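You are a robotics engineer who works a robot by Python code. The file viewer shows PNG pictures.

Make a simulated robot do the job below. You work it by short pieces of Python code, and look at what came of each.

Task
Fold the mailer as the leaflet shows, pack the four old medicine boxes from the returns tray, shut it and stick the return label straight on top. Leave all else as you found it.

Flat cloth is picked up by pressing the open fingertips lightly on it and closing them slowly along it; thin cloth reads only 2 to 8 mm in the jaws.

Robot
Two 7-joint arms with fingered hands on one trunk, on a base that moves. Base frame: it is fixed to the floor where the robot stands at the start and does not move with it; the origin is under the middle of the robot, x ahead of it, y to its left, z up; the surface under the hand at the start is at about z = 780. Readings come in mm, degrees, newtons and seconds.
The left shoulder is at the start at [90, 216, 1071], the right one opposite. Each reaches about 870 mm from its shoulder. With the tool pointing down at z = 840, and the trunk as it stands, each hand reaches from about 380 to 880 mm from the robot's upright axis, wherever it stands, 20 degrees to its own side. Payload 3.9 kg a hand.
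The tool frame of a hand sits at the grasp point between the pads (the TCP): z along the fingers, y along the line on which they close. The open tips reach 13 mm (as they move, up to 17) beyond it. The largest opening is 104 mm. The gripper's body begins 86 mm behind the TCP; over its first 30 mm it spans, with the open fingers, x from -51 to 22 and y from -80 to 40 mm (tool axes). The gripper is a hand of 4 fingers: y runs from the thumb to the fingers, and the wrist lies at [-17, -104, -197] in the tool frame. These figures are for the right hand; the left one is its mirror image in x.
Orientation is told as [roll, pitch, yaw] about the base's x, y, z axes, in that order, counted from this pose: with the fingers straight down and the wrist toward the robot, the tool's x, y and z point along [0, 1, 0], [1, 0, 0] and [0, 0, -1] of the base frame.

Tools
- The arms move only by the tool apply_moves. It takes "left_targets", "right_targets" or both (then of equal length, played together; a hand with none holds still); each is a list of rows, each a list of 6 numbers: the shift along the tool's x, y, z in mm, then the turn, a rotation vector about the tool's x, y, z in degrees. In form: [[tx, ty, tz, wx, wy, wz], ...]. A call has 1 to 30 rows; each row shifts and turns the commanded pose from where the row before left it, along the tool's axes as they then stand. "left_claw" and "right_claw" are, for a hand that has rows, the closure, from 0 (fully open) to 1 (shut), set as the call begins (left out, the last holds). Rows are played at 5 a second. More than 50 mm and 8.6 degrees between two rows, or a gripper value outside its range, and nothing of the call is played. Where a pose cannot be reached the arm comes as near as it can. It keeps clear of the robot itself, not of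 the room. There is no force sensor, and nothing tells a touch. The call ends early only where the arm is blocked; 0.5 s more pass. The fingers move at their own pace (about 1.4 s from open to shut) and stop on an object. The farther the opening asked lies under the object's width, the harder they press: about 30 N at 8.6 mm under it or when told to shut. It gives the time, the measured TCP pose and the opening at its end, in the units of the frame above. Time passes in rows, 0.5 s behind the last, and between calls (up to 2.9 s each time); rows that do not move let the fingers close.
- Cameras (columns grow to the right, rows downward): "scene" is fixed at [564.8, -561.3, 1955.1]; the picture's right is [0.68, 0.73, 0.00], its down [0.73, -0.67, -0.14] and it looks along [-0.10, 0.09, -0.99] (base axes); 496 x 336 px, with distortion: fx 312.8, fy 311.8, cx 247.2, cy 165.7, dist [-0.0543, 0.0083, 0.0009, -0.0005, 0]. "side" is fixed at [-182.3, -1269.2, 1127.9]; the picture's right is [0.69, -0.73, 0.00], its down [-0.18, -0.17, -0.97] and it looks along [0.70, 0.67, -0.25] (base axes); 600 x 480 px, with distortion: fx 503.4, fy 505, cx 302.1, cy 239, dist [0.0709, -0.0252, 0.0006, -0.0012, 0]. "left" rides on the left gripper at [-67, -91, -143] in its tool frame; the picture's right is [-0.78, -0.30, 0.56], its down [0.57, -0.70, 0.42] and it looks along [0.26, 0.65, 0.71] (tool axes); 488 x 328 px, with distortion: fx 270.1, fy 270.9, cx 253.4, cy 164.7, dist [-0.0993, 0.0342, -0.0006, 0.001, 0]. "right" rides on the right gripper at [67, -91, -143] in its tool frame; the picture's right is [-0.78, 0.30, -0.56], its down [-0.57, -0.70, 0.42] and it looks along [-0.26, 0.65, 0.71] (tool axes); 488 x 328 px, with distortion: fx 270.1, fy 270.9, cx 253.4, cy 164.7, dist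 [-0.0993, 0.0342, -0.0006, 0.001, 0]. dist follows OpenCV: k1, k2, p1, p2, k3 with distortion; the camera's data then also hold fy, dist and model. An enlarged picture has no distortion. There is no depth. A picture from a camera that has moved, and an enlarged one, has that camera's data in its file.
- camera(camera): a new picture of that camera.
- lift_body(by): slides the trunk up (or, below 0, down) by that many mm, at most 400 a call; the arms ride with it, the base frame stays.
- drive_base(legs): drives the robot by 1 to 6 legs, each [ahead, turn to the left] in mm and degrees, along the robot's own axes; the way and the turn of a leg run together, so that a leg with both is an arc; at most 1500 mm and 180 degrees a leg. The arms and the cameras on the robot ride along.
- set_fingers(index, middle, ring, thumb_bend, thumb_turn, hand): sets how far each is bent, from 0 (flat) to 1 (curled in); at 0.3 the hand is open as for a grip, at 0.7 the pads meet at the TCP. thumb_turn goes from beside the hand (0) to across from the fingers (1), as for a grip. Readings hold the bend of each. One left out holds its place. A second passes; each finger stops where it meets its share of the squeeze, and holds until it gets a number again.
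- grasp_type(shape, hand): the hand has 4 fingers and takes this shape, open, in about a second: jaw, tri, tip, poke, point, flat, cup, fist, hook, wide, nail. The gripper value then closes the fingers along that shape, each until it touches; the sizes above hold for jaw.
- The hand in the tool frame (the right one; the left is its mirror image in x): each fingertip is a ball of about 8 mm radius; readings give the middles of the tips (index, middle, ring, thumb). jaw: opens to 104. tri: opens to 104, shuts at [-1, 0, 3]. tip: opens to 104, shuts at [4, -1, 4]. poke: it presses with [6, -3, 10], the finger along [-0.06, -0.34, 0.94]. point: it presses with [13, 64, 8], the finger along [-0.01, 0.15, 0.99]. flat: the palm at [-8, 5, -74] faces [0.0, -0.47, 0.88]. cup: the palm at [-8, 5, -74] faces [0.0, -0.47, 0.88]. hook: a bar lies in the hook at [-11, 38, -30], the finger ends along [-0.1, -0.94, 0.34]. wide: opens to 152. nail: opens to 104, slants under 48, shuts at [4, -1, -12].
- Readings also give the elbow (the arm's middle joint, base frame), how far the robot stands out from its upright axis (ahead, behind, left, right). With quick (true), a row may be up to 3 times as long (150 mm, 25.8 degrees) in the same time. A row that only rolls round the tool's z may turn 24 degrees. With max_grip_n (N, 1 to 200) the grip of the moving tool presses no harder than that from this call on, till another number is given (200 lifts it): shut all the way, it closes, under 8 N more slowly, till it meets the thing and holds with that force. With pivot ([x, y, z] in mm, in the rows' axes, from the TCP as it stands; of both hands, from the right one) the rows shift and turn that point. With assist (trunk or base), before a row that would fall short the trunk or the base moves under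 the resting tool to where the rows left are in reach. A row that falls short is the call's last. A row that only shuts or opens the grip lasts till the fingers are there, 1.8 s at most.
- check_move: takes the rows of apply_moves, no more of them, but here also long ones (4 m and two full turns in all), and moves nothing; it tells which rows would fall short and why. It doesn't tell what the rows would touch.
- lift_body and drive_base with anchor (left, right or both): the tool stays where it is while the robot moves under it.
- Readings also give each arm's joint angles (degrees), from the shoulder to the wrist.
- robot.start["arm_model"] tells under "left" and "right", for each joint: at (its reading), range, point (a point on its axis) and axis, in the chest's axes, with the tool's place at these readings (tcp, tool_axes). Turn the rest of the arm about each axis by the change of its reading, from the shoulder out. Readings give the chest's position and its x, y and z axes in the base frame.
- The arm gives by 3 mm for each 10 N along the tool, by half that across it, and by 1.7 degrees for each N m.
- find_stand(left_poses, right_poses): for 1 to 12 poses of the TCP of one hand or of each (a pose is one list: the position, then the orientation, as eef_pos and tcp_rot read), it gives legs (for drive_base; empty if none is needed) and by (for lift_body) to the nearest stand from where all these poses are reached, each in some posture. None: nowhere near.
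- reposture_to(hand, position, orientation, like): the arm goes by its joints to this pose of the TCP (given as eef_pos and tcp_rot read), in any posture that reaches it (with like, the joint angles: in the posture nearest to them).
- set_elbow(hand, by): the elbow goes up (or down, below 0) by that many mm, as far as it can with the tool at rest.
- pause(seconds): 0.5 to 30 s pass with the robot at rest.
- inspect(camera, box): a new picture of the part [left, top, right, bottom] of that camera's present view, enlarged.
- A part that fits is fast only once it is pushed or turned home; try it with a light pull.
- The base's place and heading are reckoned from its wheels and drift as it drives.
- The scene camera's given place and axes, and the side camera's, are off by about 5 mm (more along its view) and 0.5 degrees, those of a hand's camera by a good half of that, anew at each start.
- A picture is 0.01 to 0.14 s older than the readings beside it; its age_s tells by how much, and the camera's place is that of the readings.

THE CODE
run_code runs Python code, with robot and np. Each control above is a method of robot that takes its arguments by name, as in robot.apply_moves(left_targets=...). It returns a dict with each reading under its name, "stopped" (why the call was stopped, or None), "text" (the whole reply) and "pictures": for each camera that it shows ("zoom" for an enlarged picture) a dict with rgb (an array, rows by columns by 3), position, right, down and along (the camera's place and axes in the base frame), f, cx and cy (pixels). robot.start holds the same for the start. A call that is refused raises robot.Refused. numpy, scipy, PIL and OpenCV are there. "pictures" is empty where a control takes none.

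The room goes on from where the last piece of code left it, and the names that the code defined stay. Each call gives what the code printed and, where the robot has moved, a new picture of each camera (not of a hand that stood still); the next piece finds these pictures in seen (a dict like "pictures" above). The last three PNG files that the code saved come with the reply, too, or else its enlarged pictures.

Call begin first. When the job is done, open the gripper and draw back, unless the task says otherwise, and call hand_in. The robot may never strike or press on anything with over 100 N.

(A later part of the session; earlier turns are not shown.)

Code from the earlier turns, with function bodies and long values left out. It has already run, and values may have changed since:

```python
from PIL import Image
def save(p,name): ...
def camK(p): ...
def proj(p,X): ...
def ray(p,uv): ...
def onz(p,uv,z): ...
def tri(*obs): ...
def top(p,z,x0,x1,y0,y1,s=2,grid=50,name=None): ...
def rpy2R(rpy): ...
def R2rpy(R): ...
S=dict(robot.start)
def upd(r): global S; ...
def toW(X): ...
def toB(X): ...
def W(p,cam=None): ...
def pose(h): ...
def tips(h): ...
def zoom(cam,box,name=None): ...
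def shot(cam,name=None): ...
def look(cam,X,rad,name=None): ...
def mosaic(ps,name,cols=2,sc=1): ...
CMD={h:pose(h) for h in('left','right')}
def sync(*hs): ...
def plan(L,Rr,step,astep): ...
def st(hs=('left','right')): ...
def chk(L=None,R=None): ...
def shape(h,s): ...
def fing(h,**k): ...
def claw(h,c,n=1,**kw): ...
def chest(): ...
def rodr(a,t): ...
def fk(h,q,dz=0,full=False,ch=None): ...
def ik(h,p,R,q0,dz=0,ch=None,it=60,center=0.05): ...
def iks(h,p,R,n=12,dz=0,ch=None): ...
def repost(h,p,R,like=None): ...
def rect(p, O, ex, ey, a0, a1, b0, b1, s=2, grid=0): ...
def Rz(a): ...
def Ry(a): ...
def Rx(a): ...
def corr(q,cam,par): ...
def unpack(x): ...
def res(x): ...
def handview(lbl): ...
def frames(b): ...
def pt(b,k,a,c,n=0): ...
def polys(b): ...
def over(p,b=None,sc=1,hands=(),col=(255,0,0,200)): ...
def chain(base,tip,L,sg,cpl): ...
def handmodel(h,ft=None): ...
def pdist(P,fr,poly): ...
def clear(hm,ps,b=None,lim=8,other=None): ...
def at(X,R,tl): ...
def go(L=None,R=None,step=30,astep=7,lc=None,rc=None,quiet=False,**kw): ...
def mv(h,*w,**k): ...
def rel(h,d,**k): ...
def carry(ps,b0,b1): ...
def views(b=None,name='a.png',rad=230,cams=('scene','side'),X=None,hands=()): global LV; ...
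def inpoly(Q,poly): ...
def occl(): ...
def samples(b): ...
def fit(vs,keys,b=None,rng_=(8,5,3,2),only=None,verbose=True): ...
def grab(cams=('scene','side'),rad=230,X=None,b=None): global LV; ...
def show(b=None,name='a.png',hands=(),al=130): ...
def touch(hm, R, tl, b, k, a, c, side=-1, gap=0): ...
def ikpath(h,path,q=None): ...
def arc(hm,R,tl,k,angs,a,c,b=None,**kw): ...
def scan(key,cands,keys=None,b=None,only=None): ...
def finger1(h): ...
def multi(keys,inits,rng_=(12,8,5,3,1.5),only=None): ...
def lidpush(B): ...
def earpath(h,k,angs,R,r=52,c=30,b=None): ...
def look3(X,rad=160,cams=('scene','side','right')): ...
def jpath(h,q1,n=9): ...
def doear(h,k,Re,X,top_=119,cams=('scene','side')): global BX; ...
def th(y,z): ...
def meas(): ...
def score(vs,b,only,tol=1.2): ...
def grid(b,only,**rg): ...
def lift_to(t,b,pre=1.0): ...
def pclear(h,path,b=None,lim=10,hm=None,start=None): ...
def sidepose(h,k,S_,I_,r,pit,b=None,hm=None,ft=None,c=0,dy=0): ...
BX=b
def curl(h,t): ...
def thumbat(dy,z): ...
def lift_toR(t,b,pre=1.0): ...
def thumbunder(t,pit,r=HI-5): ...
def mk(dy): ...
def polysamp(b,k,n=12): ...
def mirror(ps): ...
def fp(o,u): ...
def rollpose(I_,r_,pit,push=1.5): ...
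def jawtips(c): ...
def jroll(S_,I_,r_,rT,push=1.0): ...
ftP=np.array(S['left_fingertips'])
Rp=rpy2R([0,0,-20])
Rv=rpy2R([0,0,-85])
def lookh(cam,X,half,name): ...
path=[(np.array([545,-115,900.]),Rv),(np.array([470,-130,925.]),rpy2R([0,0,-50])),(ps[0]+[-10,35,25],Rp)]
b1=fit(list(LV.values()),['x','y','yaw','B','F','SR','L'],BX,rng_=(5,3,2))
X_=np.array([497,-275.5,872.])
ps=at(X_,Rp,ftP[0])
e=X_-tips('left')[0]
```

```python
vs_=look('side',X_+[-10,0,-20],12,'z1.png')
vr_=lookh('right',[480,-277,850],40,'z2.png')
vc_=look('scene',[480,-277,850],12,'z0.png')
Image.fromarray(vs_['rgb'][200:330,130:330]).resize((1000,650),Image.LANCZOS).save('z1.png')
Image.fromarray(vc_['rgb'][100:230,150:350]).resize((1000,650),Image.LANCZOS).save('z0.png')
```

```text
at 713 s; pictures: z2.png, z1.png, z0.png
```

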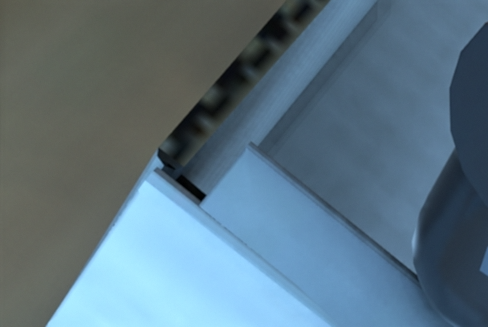

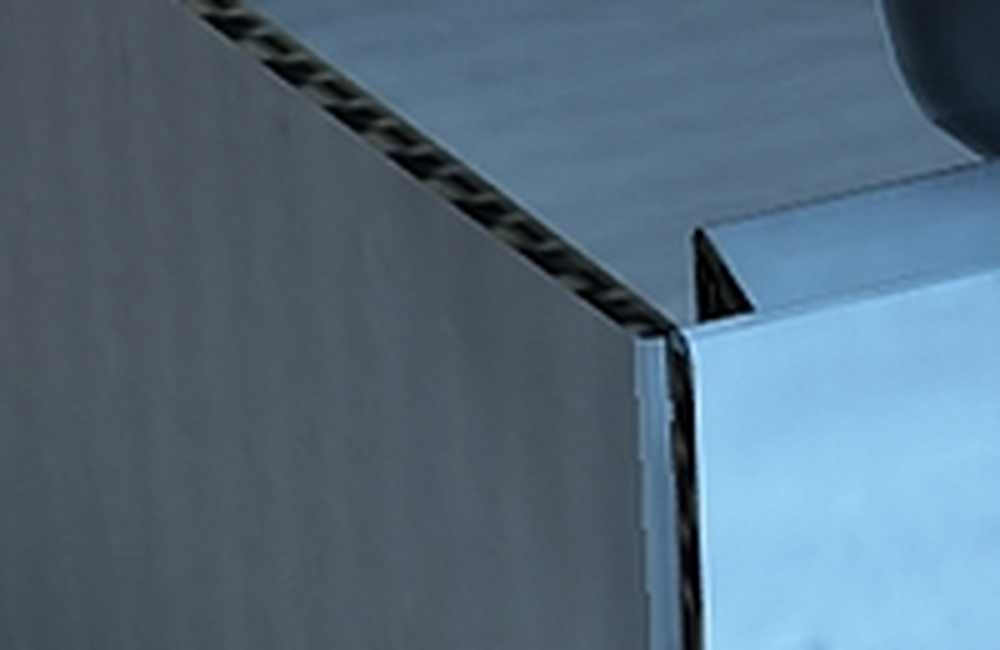

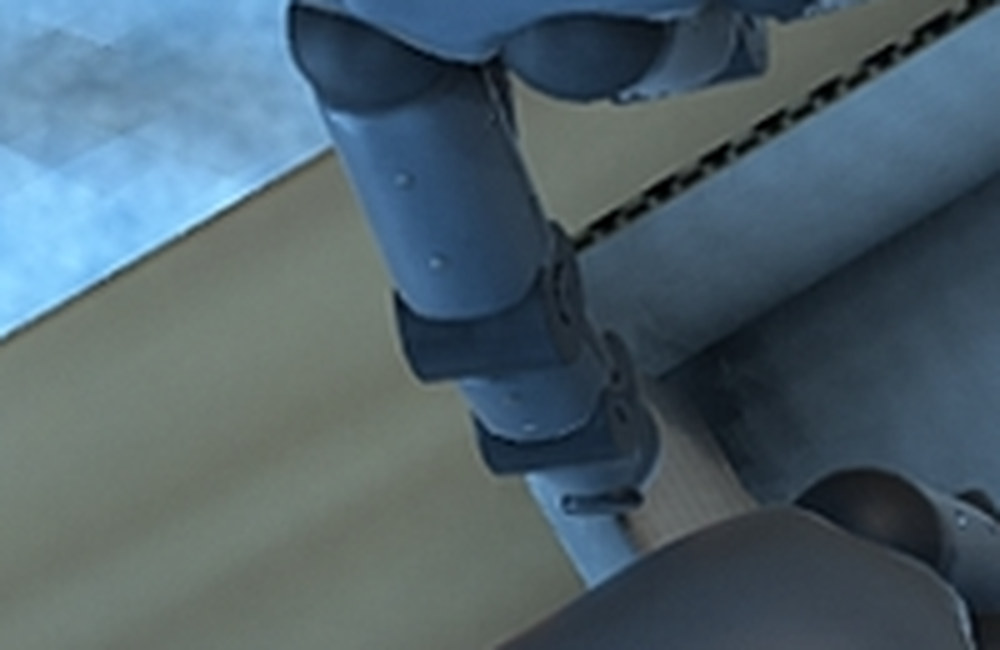

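```python
A=tri((vs_,(130+698/5,200+228/5)),(vr_,(250,143)));B=tri((vs_,(130+755/5,200+313/5)),(vr_,(201,204)));C_=tri((vs_,(130+680/5,200+330/5)),(vr_,(153,172)))
print(A,B,C_, A[0]-B[0])
```

```text
(array([ 478.22264245, -276.25065051,  852.42538774]), [0.8, 0.8]) (array([ 478.13683193, -282.37865191,  849.90750598]), [0.7, 0.7]) (array([ 473.89494444, -282.77485956,  850.0316848 ]), [0.8, 0.8]) [0.08581053 6.1280014  2.51788176]
at 713 s; pictures: none, as the robot has not moved
```

```python
def stripshot(name):
    v=look('side',X_+[-10,0,-20],12); Image.fromarray(v['rgb'][180:350,110:370]).resize((780,510),Image.LANCZOS).save(name); return v
c0=CMD['right']
mv('right',(c0[0]+[0,3,2],c0[1]),rc=0.80); claw('right',0.80,n=3); print(tips('left')[0],S['right_gripper_width'])
stripshot('z0.png')
mv('right',(c0[0]+[0,-1,1],c0[1]),rc=0.93); claw('right',0.93,n=3); print(tips('left')[0],S['right_gripper_width'])
stripshot('z1.png');
```

```text
right p [ 542.1 -277.9  801.2] rpy [ 0.  0. 91.] err [-0.9 -1.4  0.2] [-0.2  0.1  0.2] w 22.7 bend [0.62, 0.62, 0.62, 0.61, 1.0] q [  83   80 -109   80  -28   62   78]
[ 498.17954053 -272.81760008  858.3597052 ] 22.7
right p [ 543.  -280.   800.1] rpy [ 0.  0. 91.] err [0.  0.5 0.1] [-0.2  0.1  0.2] w 16.1 bend [0.63, 0.64, 0.65, 0.65, 1.0] q [  83   80 -109   80  -28   62   78]
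[ 498.16835473 -273.86102171  857.62681281] 9.4
at 717 s; pictures: scene, side, z0.png, z1.png
```

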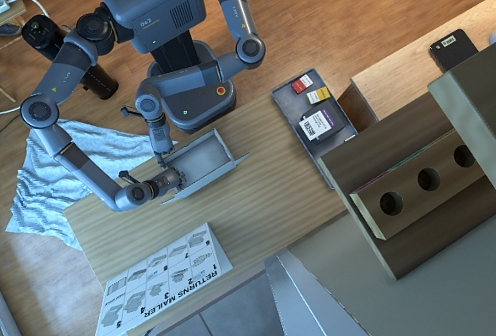

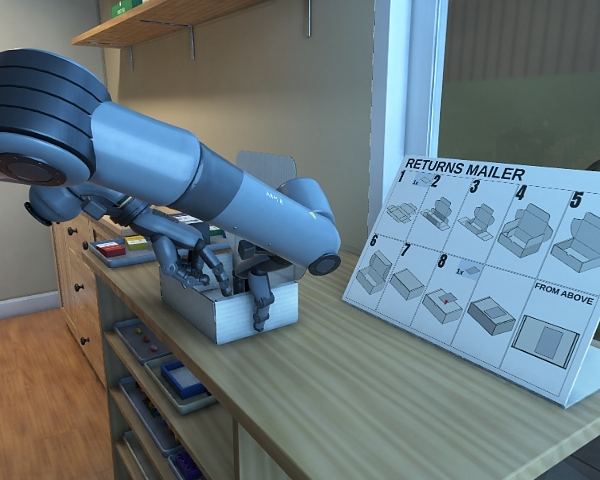

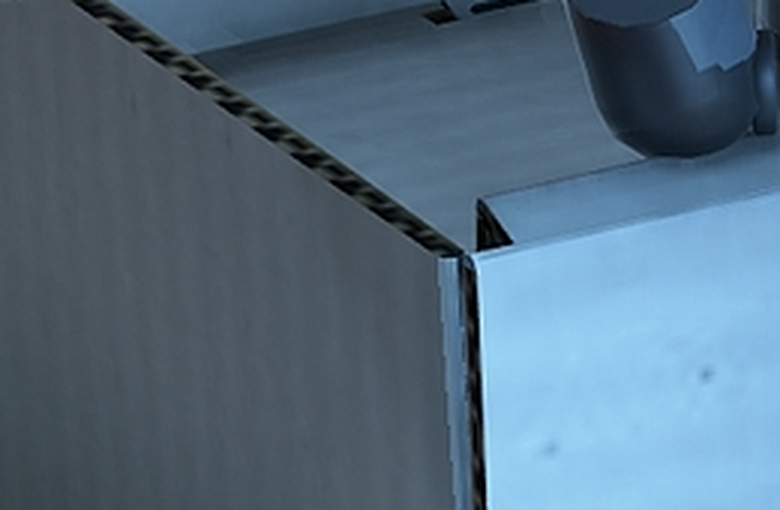

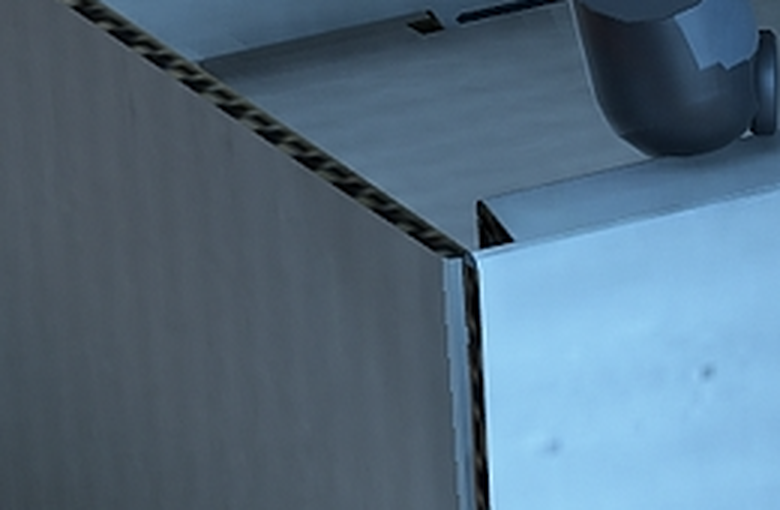

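```python
rel('left',[0,1,-5],step=2); print(tips('left')[0])
stripshot('z0.png')
mv('right',(c0[0]+[0,1,2],c0[1]),rc=0.84,quiet=True); claw('right',0.84,n=3); print(tips('left')[0],S['right_gripper_width'])
stripshot('z1.png')
mv('right',(c0[0]+[0,-1,1],c0[1]),rc=0.95); claw('right',0.95,n=3); print(tips('left')[0],S['right_gripper_width'])
robot.pause(seconds=3)
stripshot('z2.png');
```

```text
left p [ 442.8 -238.4  853. ] rpy [ -1.  -3. -20.] err [ 0.1 -0.7 10.9] [-1.6 -2.3 -0.1] w 0.0 bend [0.29, 1.0, 1.0, 1.0, 0.87] q [ 81   9 -77 102  39 -86  88]
[ 498.01070979 -272.12048672  856.24612482]
[ 497.44275879 -272.34995729  856.42235169] 16.1
right p [ 541.8 -279.2  799.7] rpy [-0.  0. 91.] err [-1.2  1.3 -0.3] [-0.3 -0.   0.2] w 8.2 bend [0.67, 0.67, 0.68, 0.66, 1.0] q [  83   80 -109   80  -28   62   78]
[ 497.38597555 -273.68993407  856.75338514] 7.2
at 725 s; pictures: scene, right, left, side, z0.png, z1.png, z2.png
```

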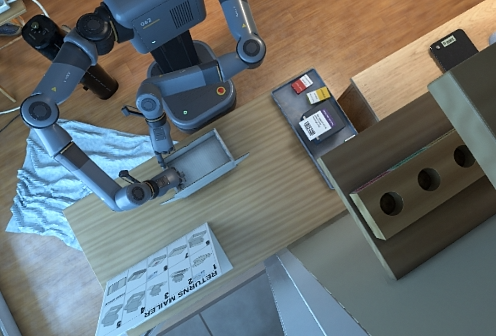

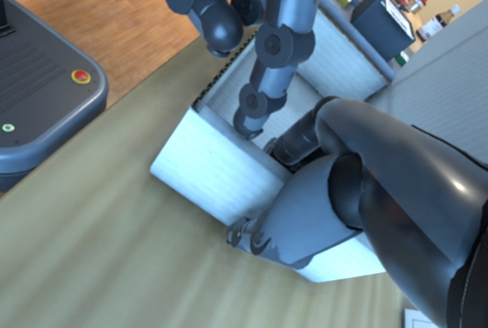

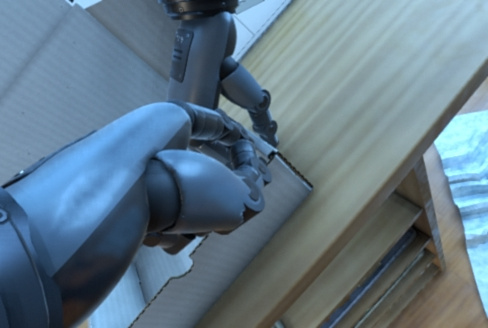

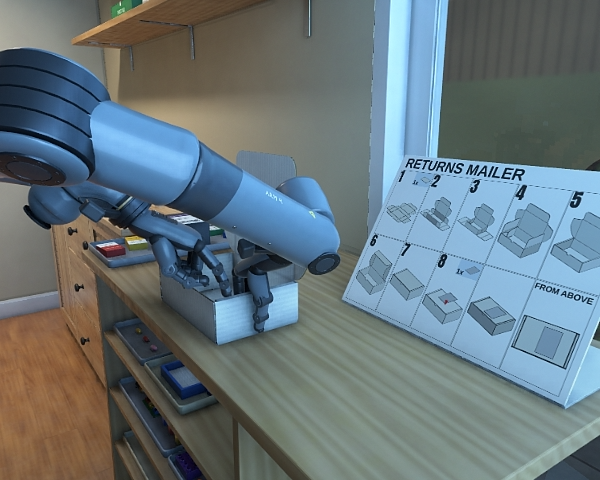

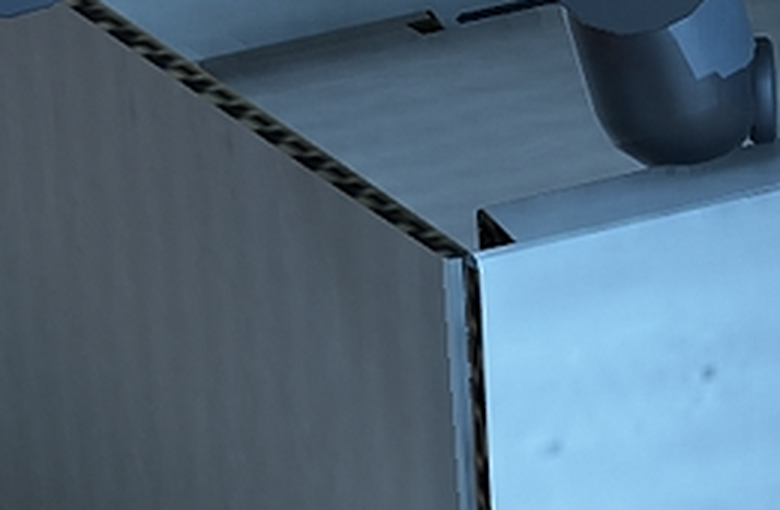

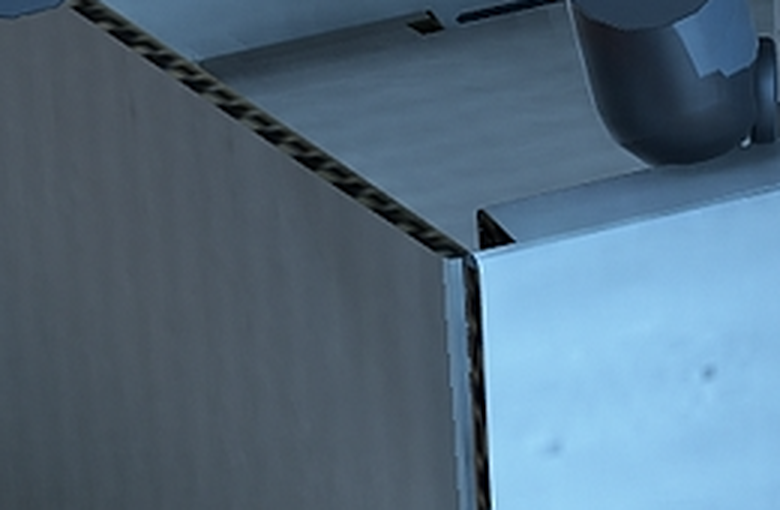

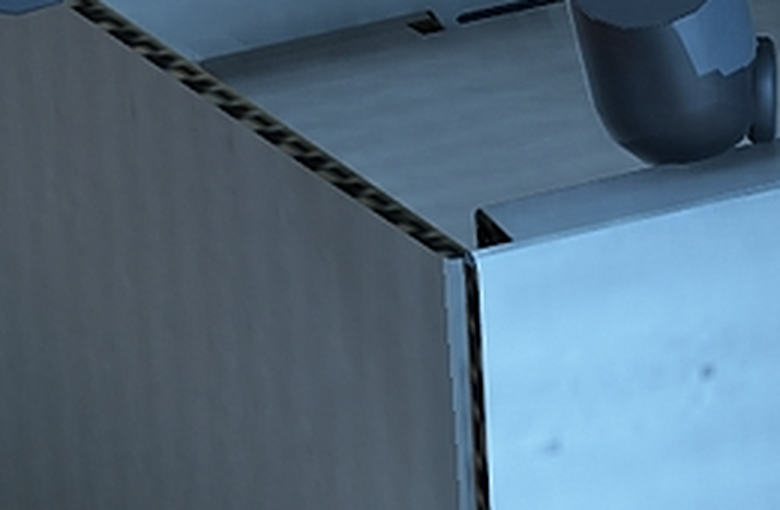

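```python
rel('left',[0,0.5,-3],step=2); print(tips('left')[0])
robot.pause(seconds=8)
stripshot('z0.png')
mv('right',(c0[0]+[0,0,3],c0[1]),rc=0.65,quiet=True); claw('right',0.65,n=3); print(tips('left')[0],S['right_gripper_width'])
robot.pause(seconds=4)
stripshot('z1.png')
rel('left',[0,0,22],step=3); robot.pause(seconds=1)
stripshot('z2.png');
```

```text
left p [ 444.4 -238.5  852.5] rpy [ -1.  -3. -20.] err [ 1.6 -1.3 13.4] [-1.9 -2.7 -0.2] w 0.0 bend [0.29, 1.0, 1.0, 1.0, 0.87] q [ 81   9 -77 102  38 -86  88]
[ 498.88738315 -273.04494412  856.14137379]
[ 497.09822569 -272.2562614   855.85676429] 36.2
left p [ 441.7 -237.3  861.3] rpy [  0.  -0. -20.] err [-1.1 -0.1  0.2] [ 0.1 -0.1 -0.1] w 95.8 bend [0.3, 1.0, 1.0, 1.0, 0.87] q [ 82   9 -75 101  43 -88  86]
at 742 s; pictures: scene, right, left, side, z0.png, z1.png, z2.png
```

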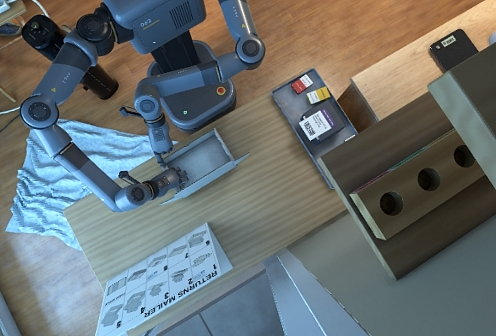

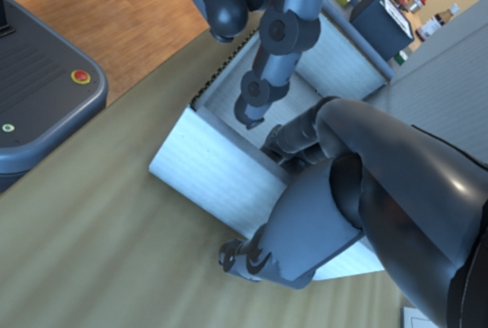

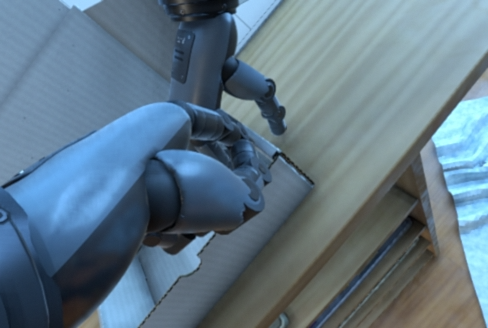

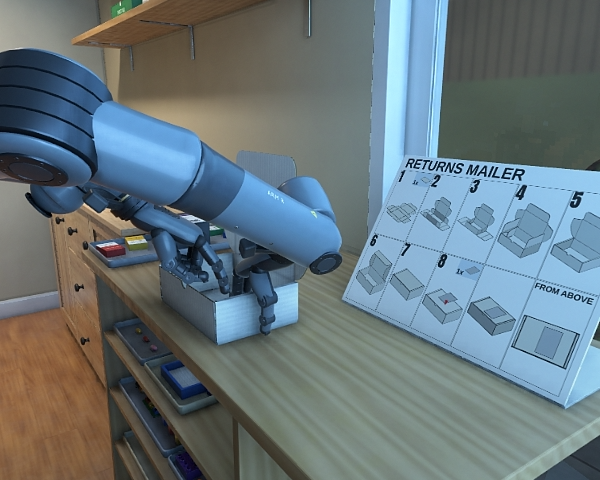

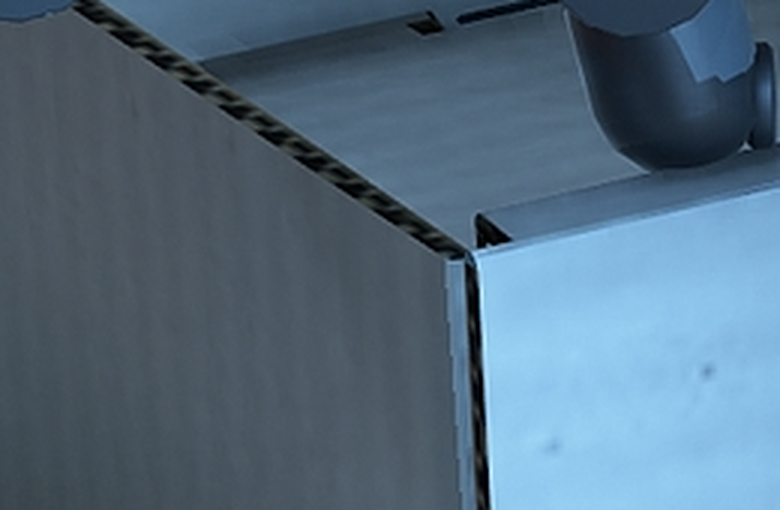

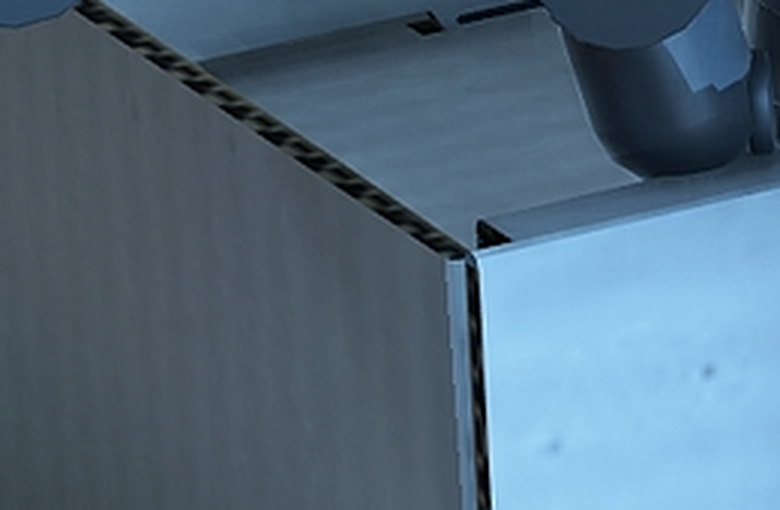

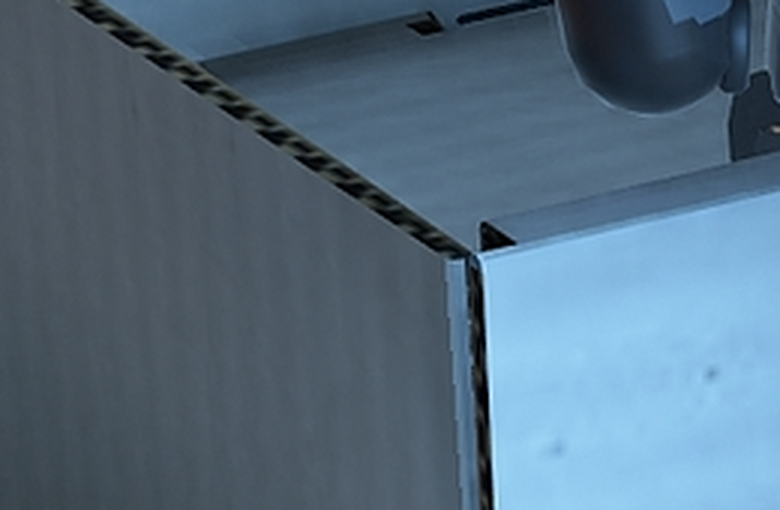

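```python
sync()
rel('left',[-10,35,35],step=15)
rel('right',[0,0,90],step=20)
Rv=rpy2R([0,0,-60])
mv('left',(np.array([480,-60,940.]),rpy2R([0,0,-35])),step=25)
mv('right',(np.array([545,-230,890.]),rpy2R([0,0,85])),step=25)
grab(cams=('scene','side'),rad=170,X=pt(BX,'base',0,0,40))
b1=fit(list(LV.values()),['x','y','yaw','B','F','SR','SL','L','DR','DL'],BX,rng_=(5,3,2))
BX.update(b1)
za=lookh('right',pt(BX,'base',-39,108,2),40,'z0.png'); zb=lookh('right',pt(BX,'base',-70,112,68),40,'z1.png')
vs_=look('side',pt(BX,'base',-40,112,40),12,'z2.png')
```

```text
left p [ 432.1 -200.6  896.9] rpy [  0.  -0. -20.] err [0.4 1.7 0.6] [-0.1  0.  -0. ] w 95.8 bend [0.3, 1.0, 1.0, 1.0, 0.87] q [ 82  15 -71 110  46 -93  86]
right p [ 541.1 -278.4  890.7] rpy [ 0.  0. 91.] err [-2.1  2.2 -0.8] [0. 0. 0.] w 36.2 bend [0.56, 0.56, 0.56, 0.56, 1.0] q [  91   84 -105   82  -31   71   86]
left p [481.  -59.1 940.1] rpy [ -0.   0. -35.] err [1.  0.9 0.1] [-0.2  0.1  0. ] w 95.8 bend [0.3, 1.0, 1.0, 1.0, 0.87] q [ 72  45 -57 127  58 -81  58]
right p [ 544.2 -228.5  890.7] rpy [ 0.  0. 85.] err [-0.8  1.5  0.7] [ 0.   0.2 -0. ] w 36.2 bend [0.56, 0.56, 0.56, 0.56, 1.0] q [  93   83 -106   88  -32   62   97]
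{'x': 549.6, 'y': -167.6, 'yaw': -0.4, 'B': 86.1, 'F': 90.1, 'SR': 88.3, 'SL': 87.8, 'L': 1.6, 'DR': 8.7, 'DL': 1.2} n 453 med 0.3
at 748 s; pictures: scene, right, left, side, z0.png, z1.png, z2.png
```

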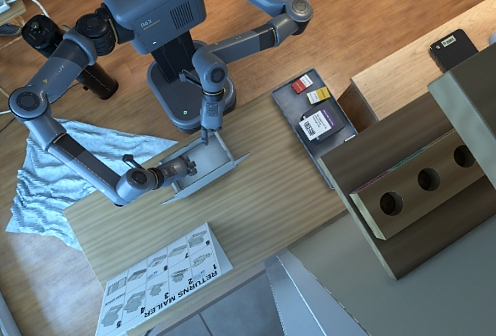

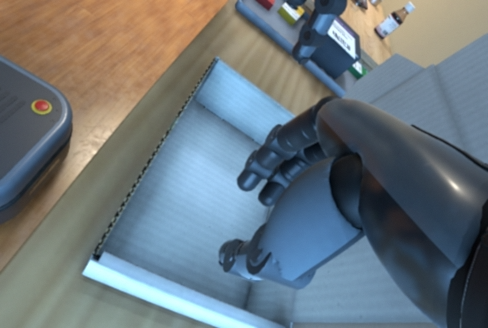

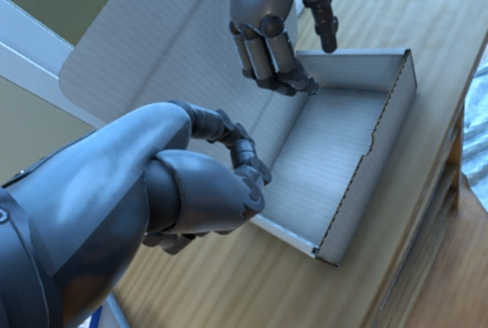

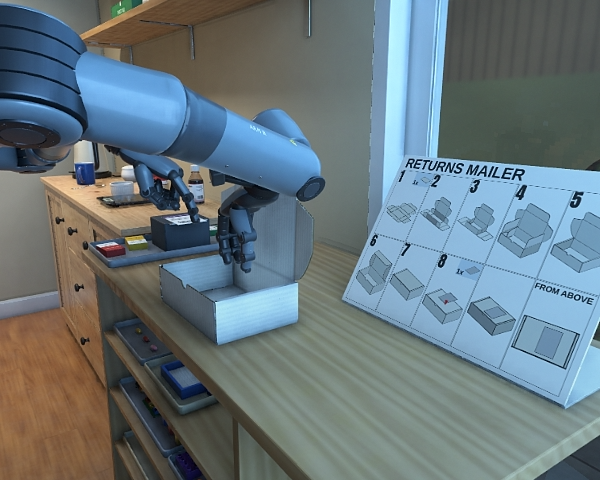

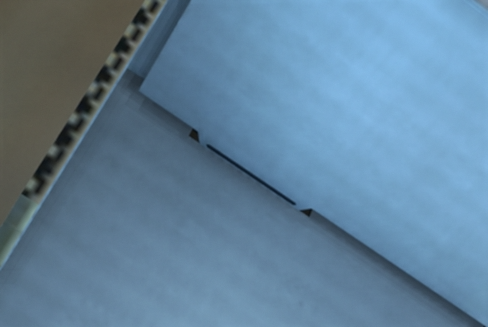

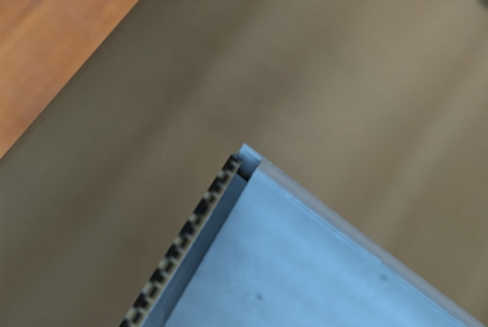

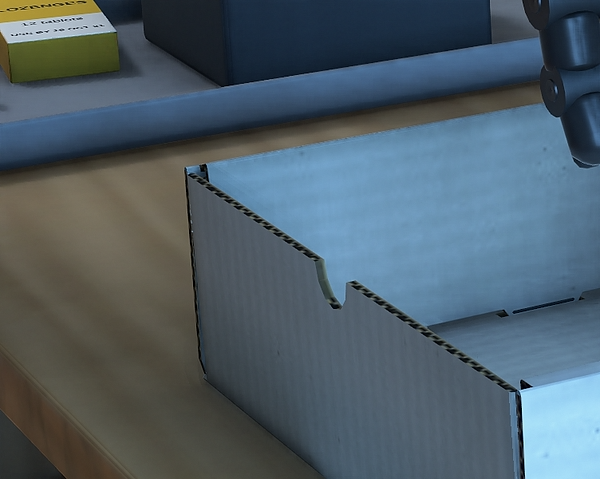

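```python
zb=lookh('left',pt(BX,'base',-39,-108,2),40,'z2.png')
cr=pt(dict(BX,SL=88,IL=180),'IL',0,0); print(cr)
cr=pt(BX,'base',-10,110.5,70);print(cr)
Rp=rpy2R([0,0,-35]); X_=np.array([cr[0],cr[1]-1.5,868.]); ps=at(X_,Rp,ftP[0]); print(pclear('left',[(ps[0]+[0,0,20],Rp),ps]))
rel('right',[0,-60,20],step=25)
sync('left');mv('left',(ps[0]+[0,0,20],Rp),ps,step=12); print(tips('left')[0])
e=X_-tips('left')[0]; rel('left',[e[0],e[1],-6],step=3,quiet=True); print(tips('left')[0])
vs_=look('side',pt(BX,'base',-20,112,40),12,'z0.png')
for i in range(3):
    rel('left',[0,0,-4],step=2); print(tips('left')[0],S['left_fingertips'][0])
vs_=look('side',pt(BX,'base',-20,112,40),12,'z1.png')
```

```text
[550.25943313 -56.24885035 849.70287271]
[540.25411886 -57.06344821 851.5       ]
{'UL': (1, ('idxT', 8.8)), 'IL': (1, ('idxT', 10.0))}
right p [ 544.3 -289.8  909.1] rpy [ 0. -0. 85.] err [-0.7  0.2 -0.9] [ 0.1  0.1 -0.1] w 36.2 bend [0.56, 0.56, 0.56, 0.56, 1.0] q [  92   87 -105   83  -31   70   91]
left p [494.2 -12.3 868.4] rpy [ -0.   0. -35.] err [-1.2 -0.6  0.3] [-0.2  0.1 -0. ] w 95.8 bend [0.3, 1.0, 1.0, 1.0, 0.87] q [ 61  52 -61 129  50 -73  54]
[538.14683256 -59.71577599 868.0474753 ]
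[541.41369168 -57.21425016 861.5474753 ]
left p [498.1 -10.3 859.2] rpy [ -0.  -0. -35.] err [0.6 0.3 1.1] [-0.1 -0.  -0. ] w 95.8 bend [0.29, 1.0, 1.0, 1.0, 0.87] q [ 60  52 -61 129  49 -72  54]
[542.02409867 -57.7023215  858.9340424 ] [-13.6, 63.2, 0.4]
left p [495.7 -11.8 856.9] rpy [ -0.  -1. -35.] err [-1.8 -1.2  2.8] [-0.6 -0.4  0.2] w 0.0 bend [0.28, 1.0, 1.0, 1.0, 0.87] q [ 60  52 -62 129  48 -72  54]
[540.59253077 -59.6829953  858.85596163] [-13.7, 64.2, -1.1]
left p [497.6 -11.9 855.5] rpy [ -0.  -1. -35.] err [ 0.1 -1.3  5.4] [-0.9 -0.8 -0. ] w 0.0 bend [0.29, 1.0, 1.0, 1.0, 0.87] q [ 59  52 -62 129  47 -71  54]
[542.27271133 -59.9592956  858.01596401] [-13.7, 64.2, -1.1]
at 755 s; pictures: scene, right, left, side, z2.png, z0.png, z1.png
```

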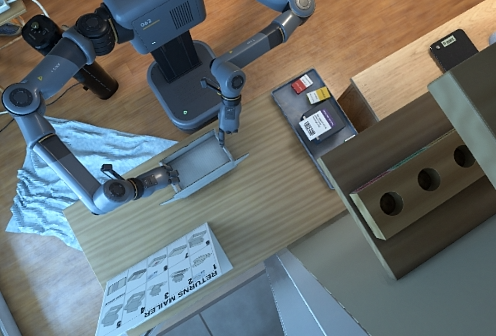

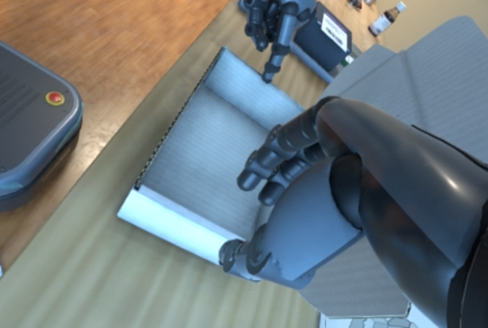

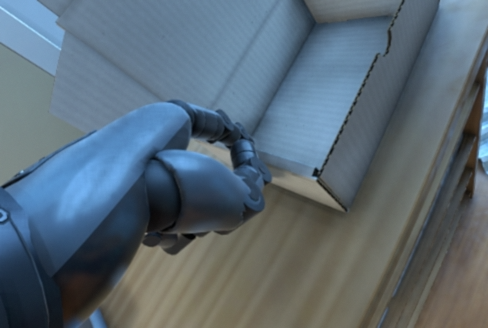

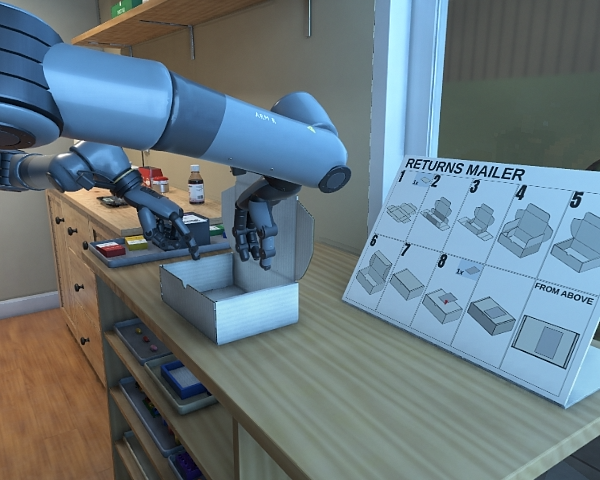

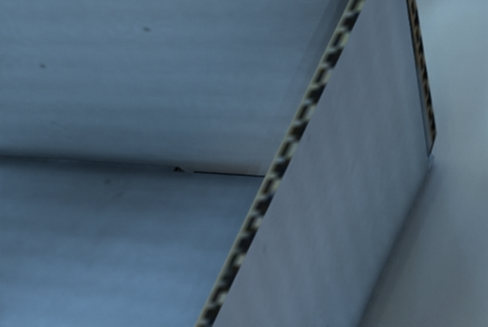

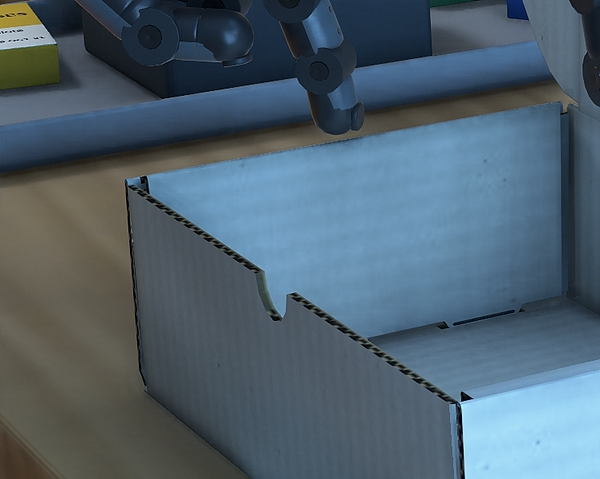

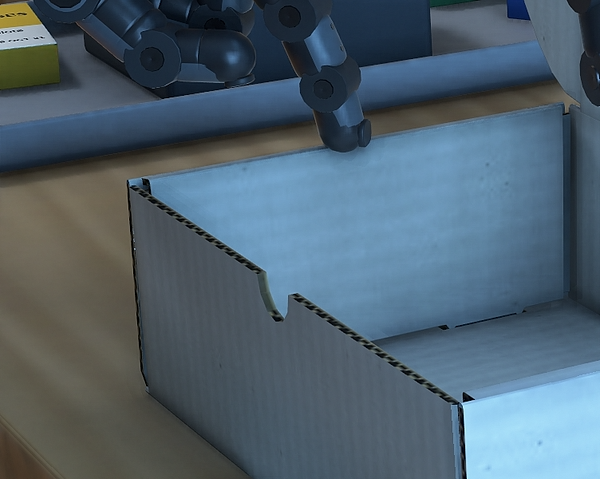

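```python
rel('left',[0,0,-4],step=2); print(tips('left')[0],S['left_fingertips'][0])
robot.pause(seconds=6)
vs_=look('side',pt(BX,'base',-20,112,40),12,'z0.png')
rel('left',[0,0,25],step=4,quiet=True); sync('left'); rel('left',[-10,20,70],step=25)
vs_=look('side',pt(BX,'base',-20,112,40),12,'z1.png')
vt=look('side',[650,300,810],170,'z2.png')
```

```text
left p [497.1 -14.  853.5] rpy [ -0.  -2. -35.] err [-0.4 -3.4  7.4] [-1.4 -1.2 -0.1] w 0.0 bend [0.28, 1.0, 1.0, 1.0, 0.87] q [ 59  52 -62 129  46 -70  54]
[541.6618412  -62.05923838 856.71159723] [-13.7, 64.2, -1.1]
left p [487.7  10.2 941.7] rpy [ -0.   0. -35.] err [-0.1 -0.1  0. ] [0. 0. 0.] w 0.0 bend [0.29, 1.0, 1.0, 1.0, 0.87] q [ 66  58 -52 133  64 -78  52]
at 764 s; pictures: scene, left, side, z0.png, z1.png, z2.png
```

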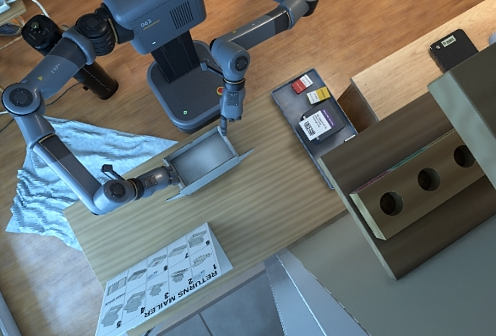

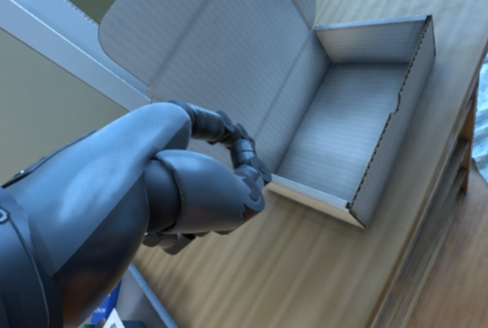

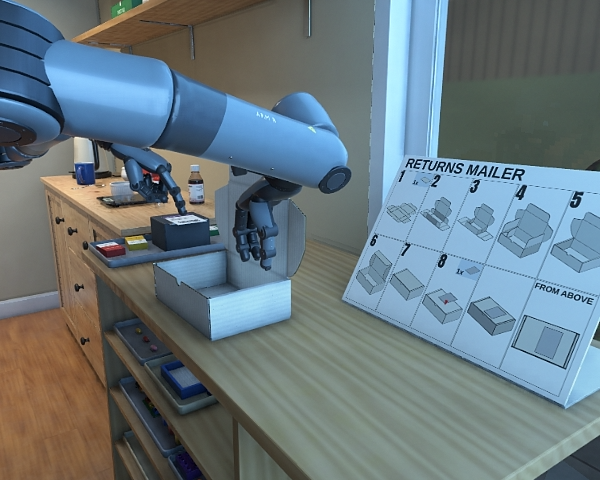

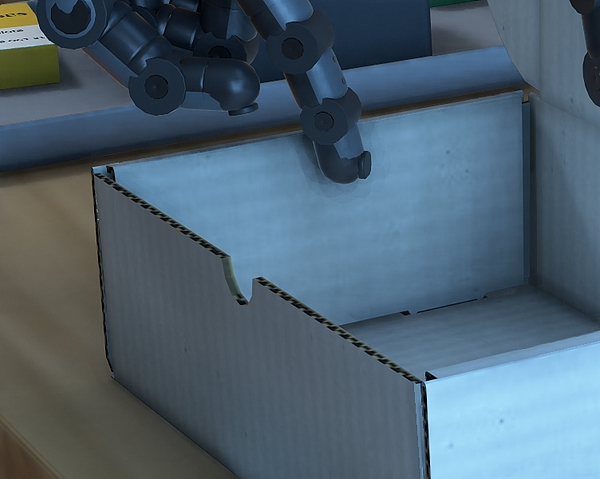

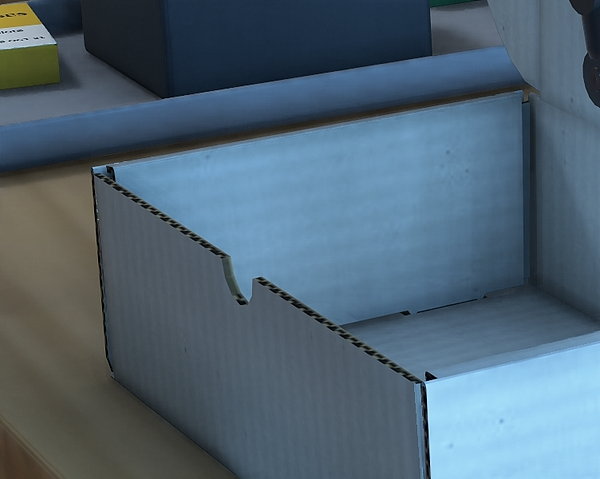

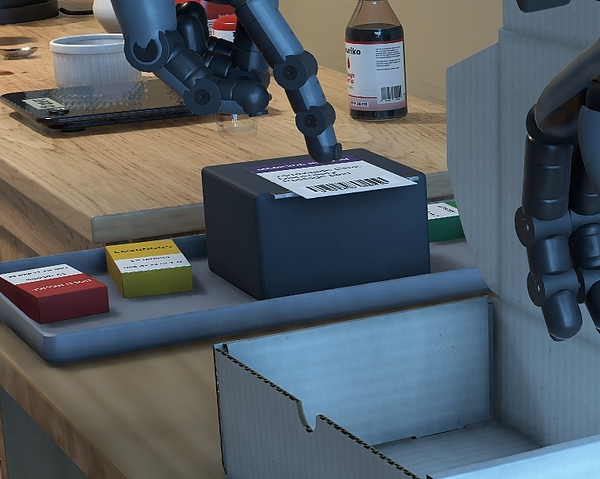

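```python
upd(robot.lift_body(by=90)); sync()
print(pose('left')[0],pose('right')[0],S['chest position'])
shape('left','jaw')
Rv=rpy2R([0,0,-20])
p_=(np.array([600,400,1010.]),Rv); print(chk(L=[p_]))
mv('left',(np.array([520,200,1030.]),Rv),p_,step=35)
vl=shot('left'); save(vl,'z0.png')
vt=look('scene',[650,330,810],230,'z1.png')
```

```text
[ 485.80713799   10.26034508 1031.2       ] [ 544.5930067  -288.21154914  999.7       ] [-162.3, -320.0, 1141.9]
every row is in reach
left fingertips at the last pose, as now bent (base frame): [[547.0, -89.0, 1008.0], [562.0, -71.0, 1008.0], [569.0, -48.0, 1010.0], [456.0, -20.0, 1010.0]]
left p [ 601.7  398.9 1010.4] rpy [  0.   0. -20.] err [ 1.7 -1.1  0.4] [ 0.1 -0.  -0. ] w 98.7 bend [0.32, 0.3, 0.3, 0.13, 0.97] q [ 41  91 -34 103  94 -57   4]
at 770 s; pictures: scene, right, left, side, z0.png, z1.png
```

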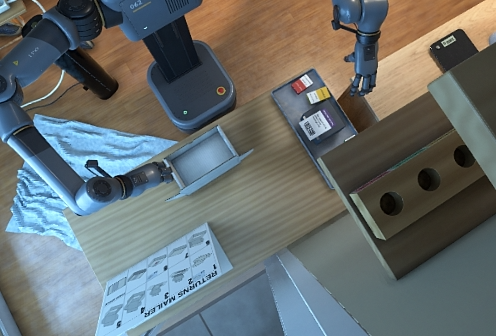

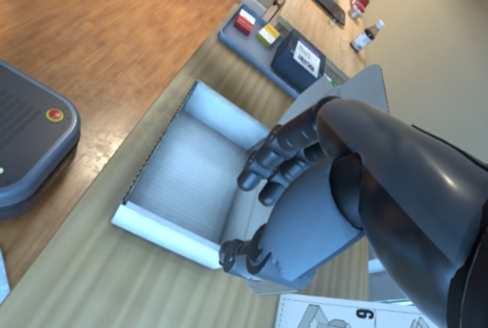

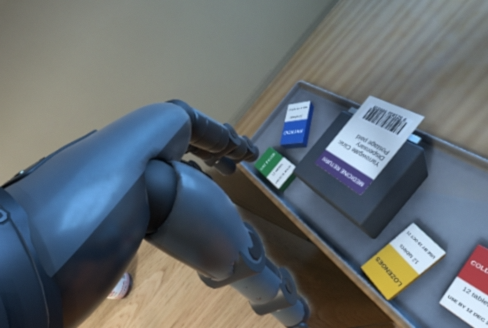

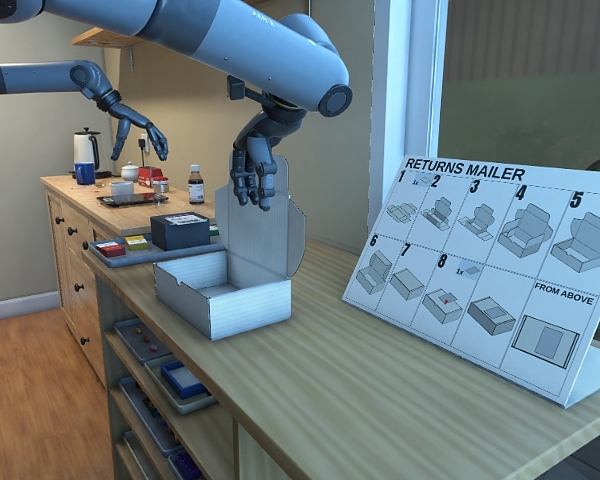

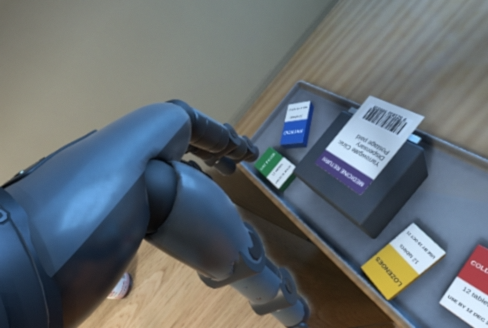

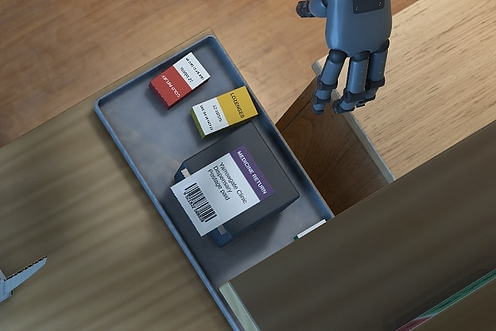

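```python
A1=zoom('left',[235,85,355,200],None); A2=zoom('left',[350,210,488,328],None)
mv('left',(np.array([640,440,990.]),rpy2R([0,0,-10])),step=35)
B0=shot('left')
Sc=look('scene',[525,330,805],75)
Sd=look('side',[525,330,805],60)
print(A1['rgb'].shape,A2['rgb'].shape)
save(A1,'z0.png');save(A2,'z1.png');save(Sc,'z2.png')
```

```text
left p [642.4 438.1 989.5] rpy [  0.   0. -10.] err [ 2.4 -1.9 -0.5] [ 0.   0.1 -0. ] w 98.7 bend [0.32, 0.3, 0.3, 0.13, 0.97] q [ 45  83 -38  92  84 -58   9]
(327, 488, 3) (327, 488, 3)
at 771 s; pictures: scene, left, side, z0.png, z1.png, z2.png
```

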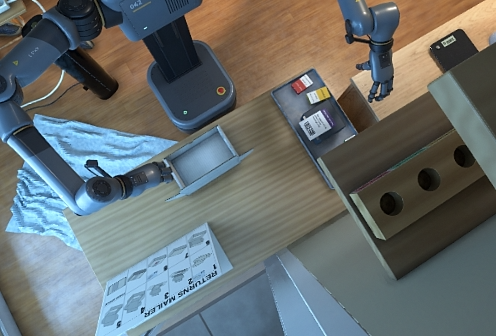

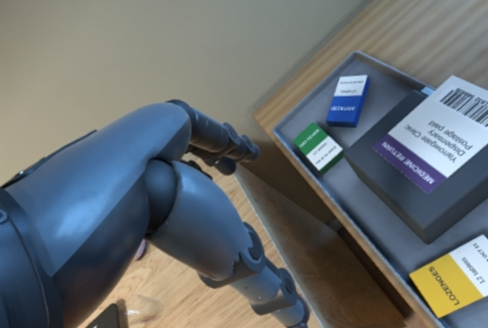

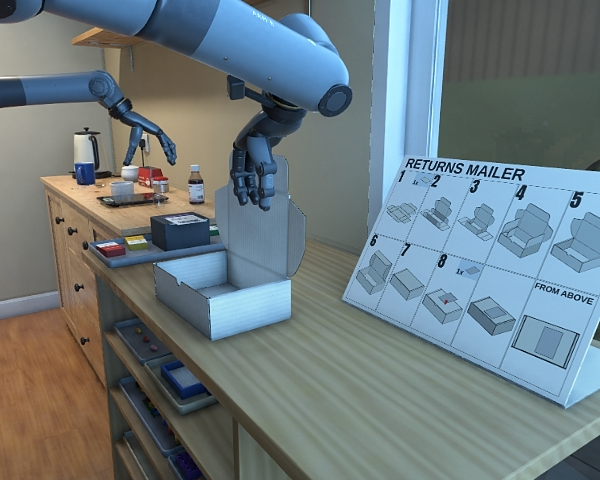

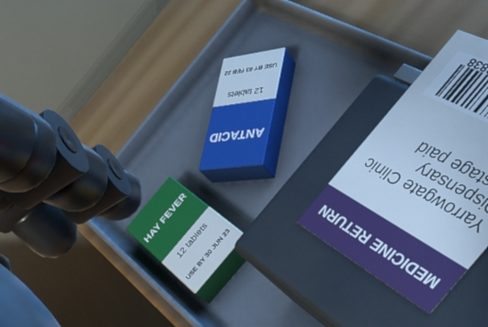

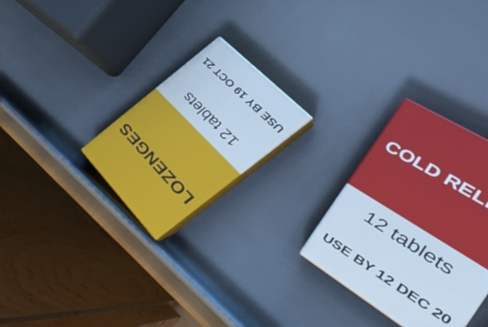

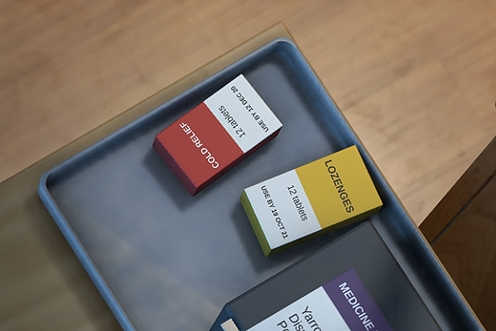

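```python
B1=zoom('left',[270,62,400,180],'z0.png'); save(Sd,'z1.png')
Y=[tri((A2,a),(Sc,b)) for a,b in [((220,37),(271,249)),((313,118),(244,189)),((157,239),(356,145)),((81,150),(383,205))]]
Rd=[tri((A2,a),(Sc,b)) for a,b in [((407,98),(195,188)),((300,255),(283,125))]]
for y in Y+Rd: print(np.round(y[0],1),y[1])
```

```text
[577.1 313.3 798. ] [1.3, 1.3]
[533.2 321.  798.7] [1.4, 1.4]
[547.6 400.8 798.3] [1.7, 1.7]
[591.7 393.5 796.7] [1.2, 1.2]
[515.1 294.3 798. ] [1.3, 1.3]
[509.8 368.  797.9] [1.5, 1.5]
at 771 s; pictures: z0.png, z1.png
```

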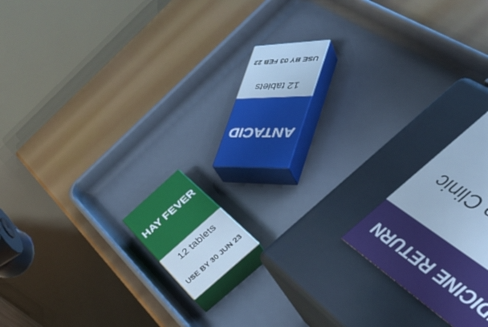

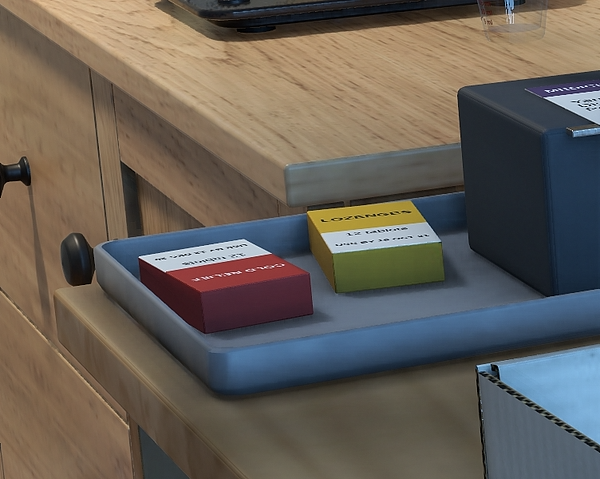

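```python
Rt=[tri((Sd,a),(Sc,b)) for a,b in [((200,293),(155,136)),((310,275),(195,188)),((247,237),(283,125)),((138,257),(243,73))]]
Yt=[tri((Sd,a),(Sc,b)) for a,b in [((334,254),(244,189)),((442,242),(271,249)),((412,199),(383,205)),((307,211),(356,145))]]
for y in Rt+Yt: print(np.round(y[0],1),y[1])
def hgt(v,X,uvb):
    zs=np.arange(770,810,0.1);e=[abs(proj(v,np.array([[X[0],X[1],z]]))[0][1]-uvb[1]) for z in zs];return zs[np.argmin(e)]
print(hgt(Sd,Rt[0][0],(205,333)),hgt(Sd,Rt[1][0],(313,314)),hgt(Sd,Yt[0][0],(336,293)),hgt(Sd,Yt[1][0],(445,280)))
zt_=np.mean([y[0][2] for y in Yt])
print('left cam yellow at that z',[np.round(onz(A2,uv,zt_),1) for uv in [(313,118),(220,37),(81,150),(157,239)]])
for nm,a_,b_ in [('blue',[(219,58),(286,46),(264,165),(199,171)],[(254,46),(331,40),(290,169),(213,166)]),('green',[(171,177),(243,232),(195,294),(126,229)],[(178,170),(260,243),(194,301),(121,220)])]:
    for a,b in zip(a_,b_): print(nm,np.round(onz(A1,a,zt_),1),np.round(onz(B1,b,zt_),1),np.round(tri((A1,a),(B1,b))[0],1))
```

```text
[472.3 291.4 800.7] [0.3, 0.3]
[516.7 294.  800.4] [0.1, 0.1]
[512.3 367.  801.9] [0.3, 0.3]
[467.2 365.3 800.5] [0.0, 0.0]
[534.9 320.9 800.7] [0.1, 0.1]
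[578.5 313.2 800.7] [0.0, 0.0]
[593.  392.5 801.6] [0.2, 0.2]
[548.9 401.1 800.8] [0.3, 0.3]
784.0000000000032 783.7000000000031 783.6000000000031 783.8000000000031
left cam yellow at that z [array([531.8, 320.6, 800.9]), array([575.3, 313. , 800.9]), array([589.8, 392.3, 800.9]), array([546. , 399.4, 800.9])]
blue [869.5 252.9 800.9] [866.7 254.6 800.9] [866.9 254.1 802.1]
blue [828.  227.1 800.9] [828.1 230.7 800.9] [849.8 218.2 776.7]
blue [781.5 299.5 800.9] [782.4 301.8 800.9] [797.  296.1 781.1]
blue [819.4 323.8 800.9] [820.7 325.3 800.9] [835.8 321.7 782.9]
green [835.3 337.  800.9] [837.  339.7 800.9] [864.7 334.6 769.9]
green [762.7 339.2 800.9] [760.9 341.5 800.9] [763.6 340.1 798.3]
green [761.7 384.5 800.9] [762.1 386.8 800.9] [773.1 386.  785. ]
green [837.8 381.4 800.9] [839.7 384.  800.9] [870.  383.  767.2]
at 771 s; pictures: none, as the robot has not moved
```

```python
Sc2=look('scene',[640,310,830],110); Sd2=look('side',[640,300,820],70)
Image.fromarray(Sc2['rgb']).resize((992,662),Image.LANCZOS).save('z0.png'); Image.fromarray(Sd2['rgb']).resize((1200,958),Image.LANCZOS).save('z1.png')
print(Sc2['rgb'].shape,Sd2['rgb'].shape)
top(vl,784,430,910,180,430,s=2.5,grid=50,name='z2.png');
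```

```text
(331, 496, 3) (479, 600, 3)
at 771 s; pictures: z0.png, z1.png, z2.png
```

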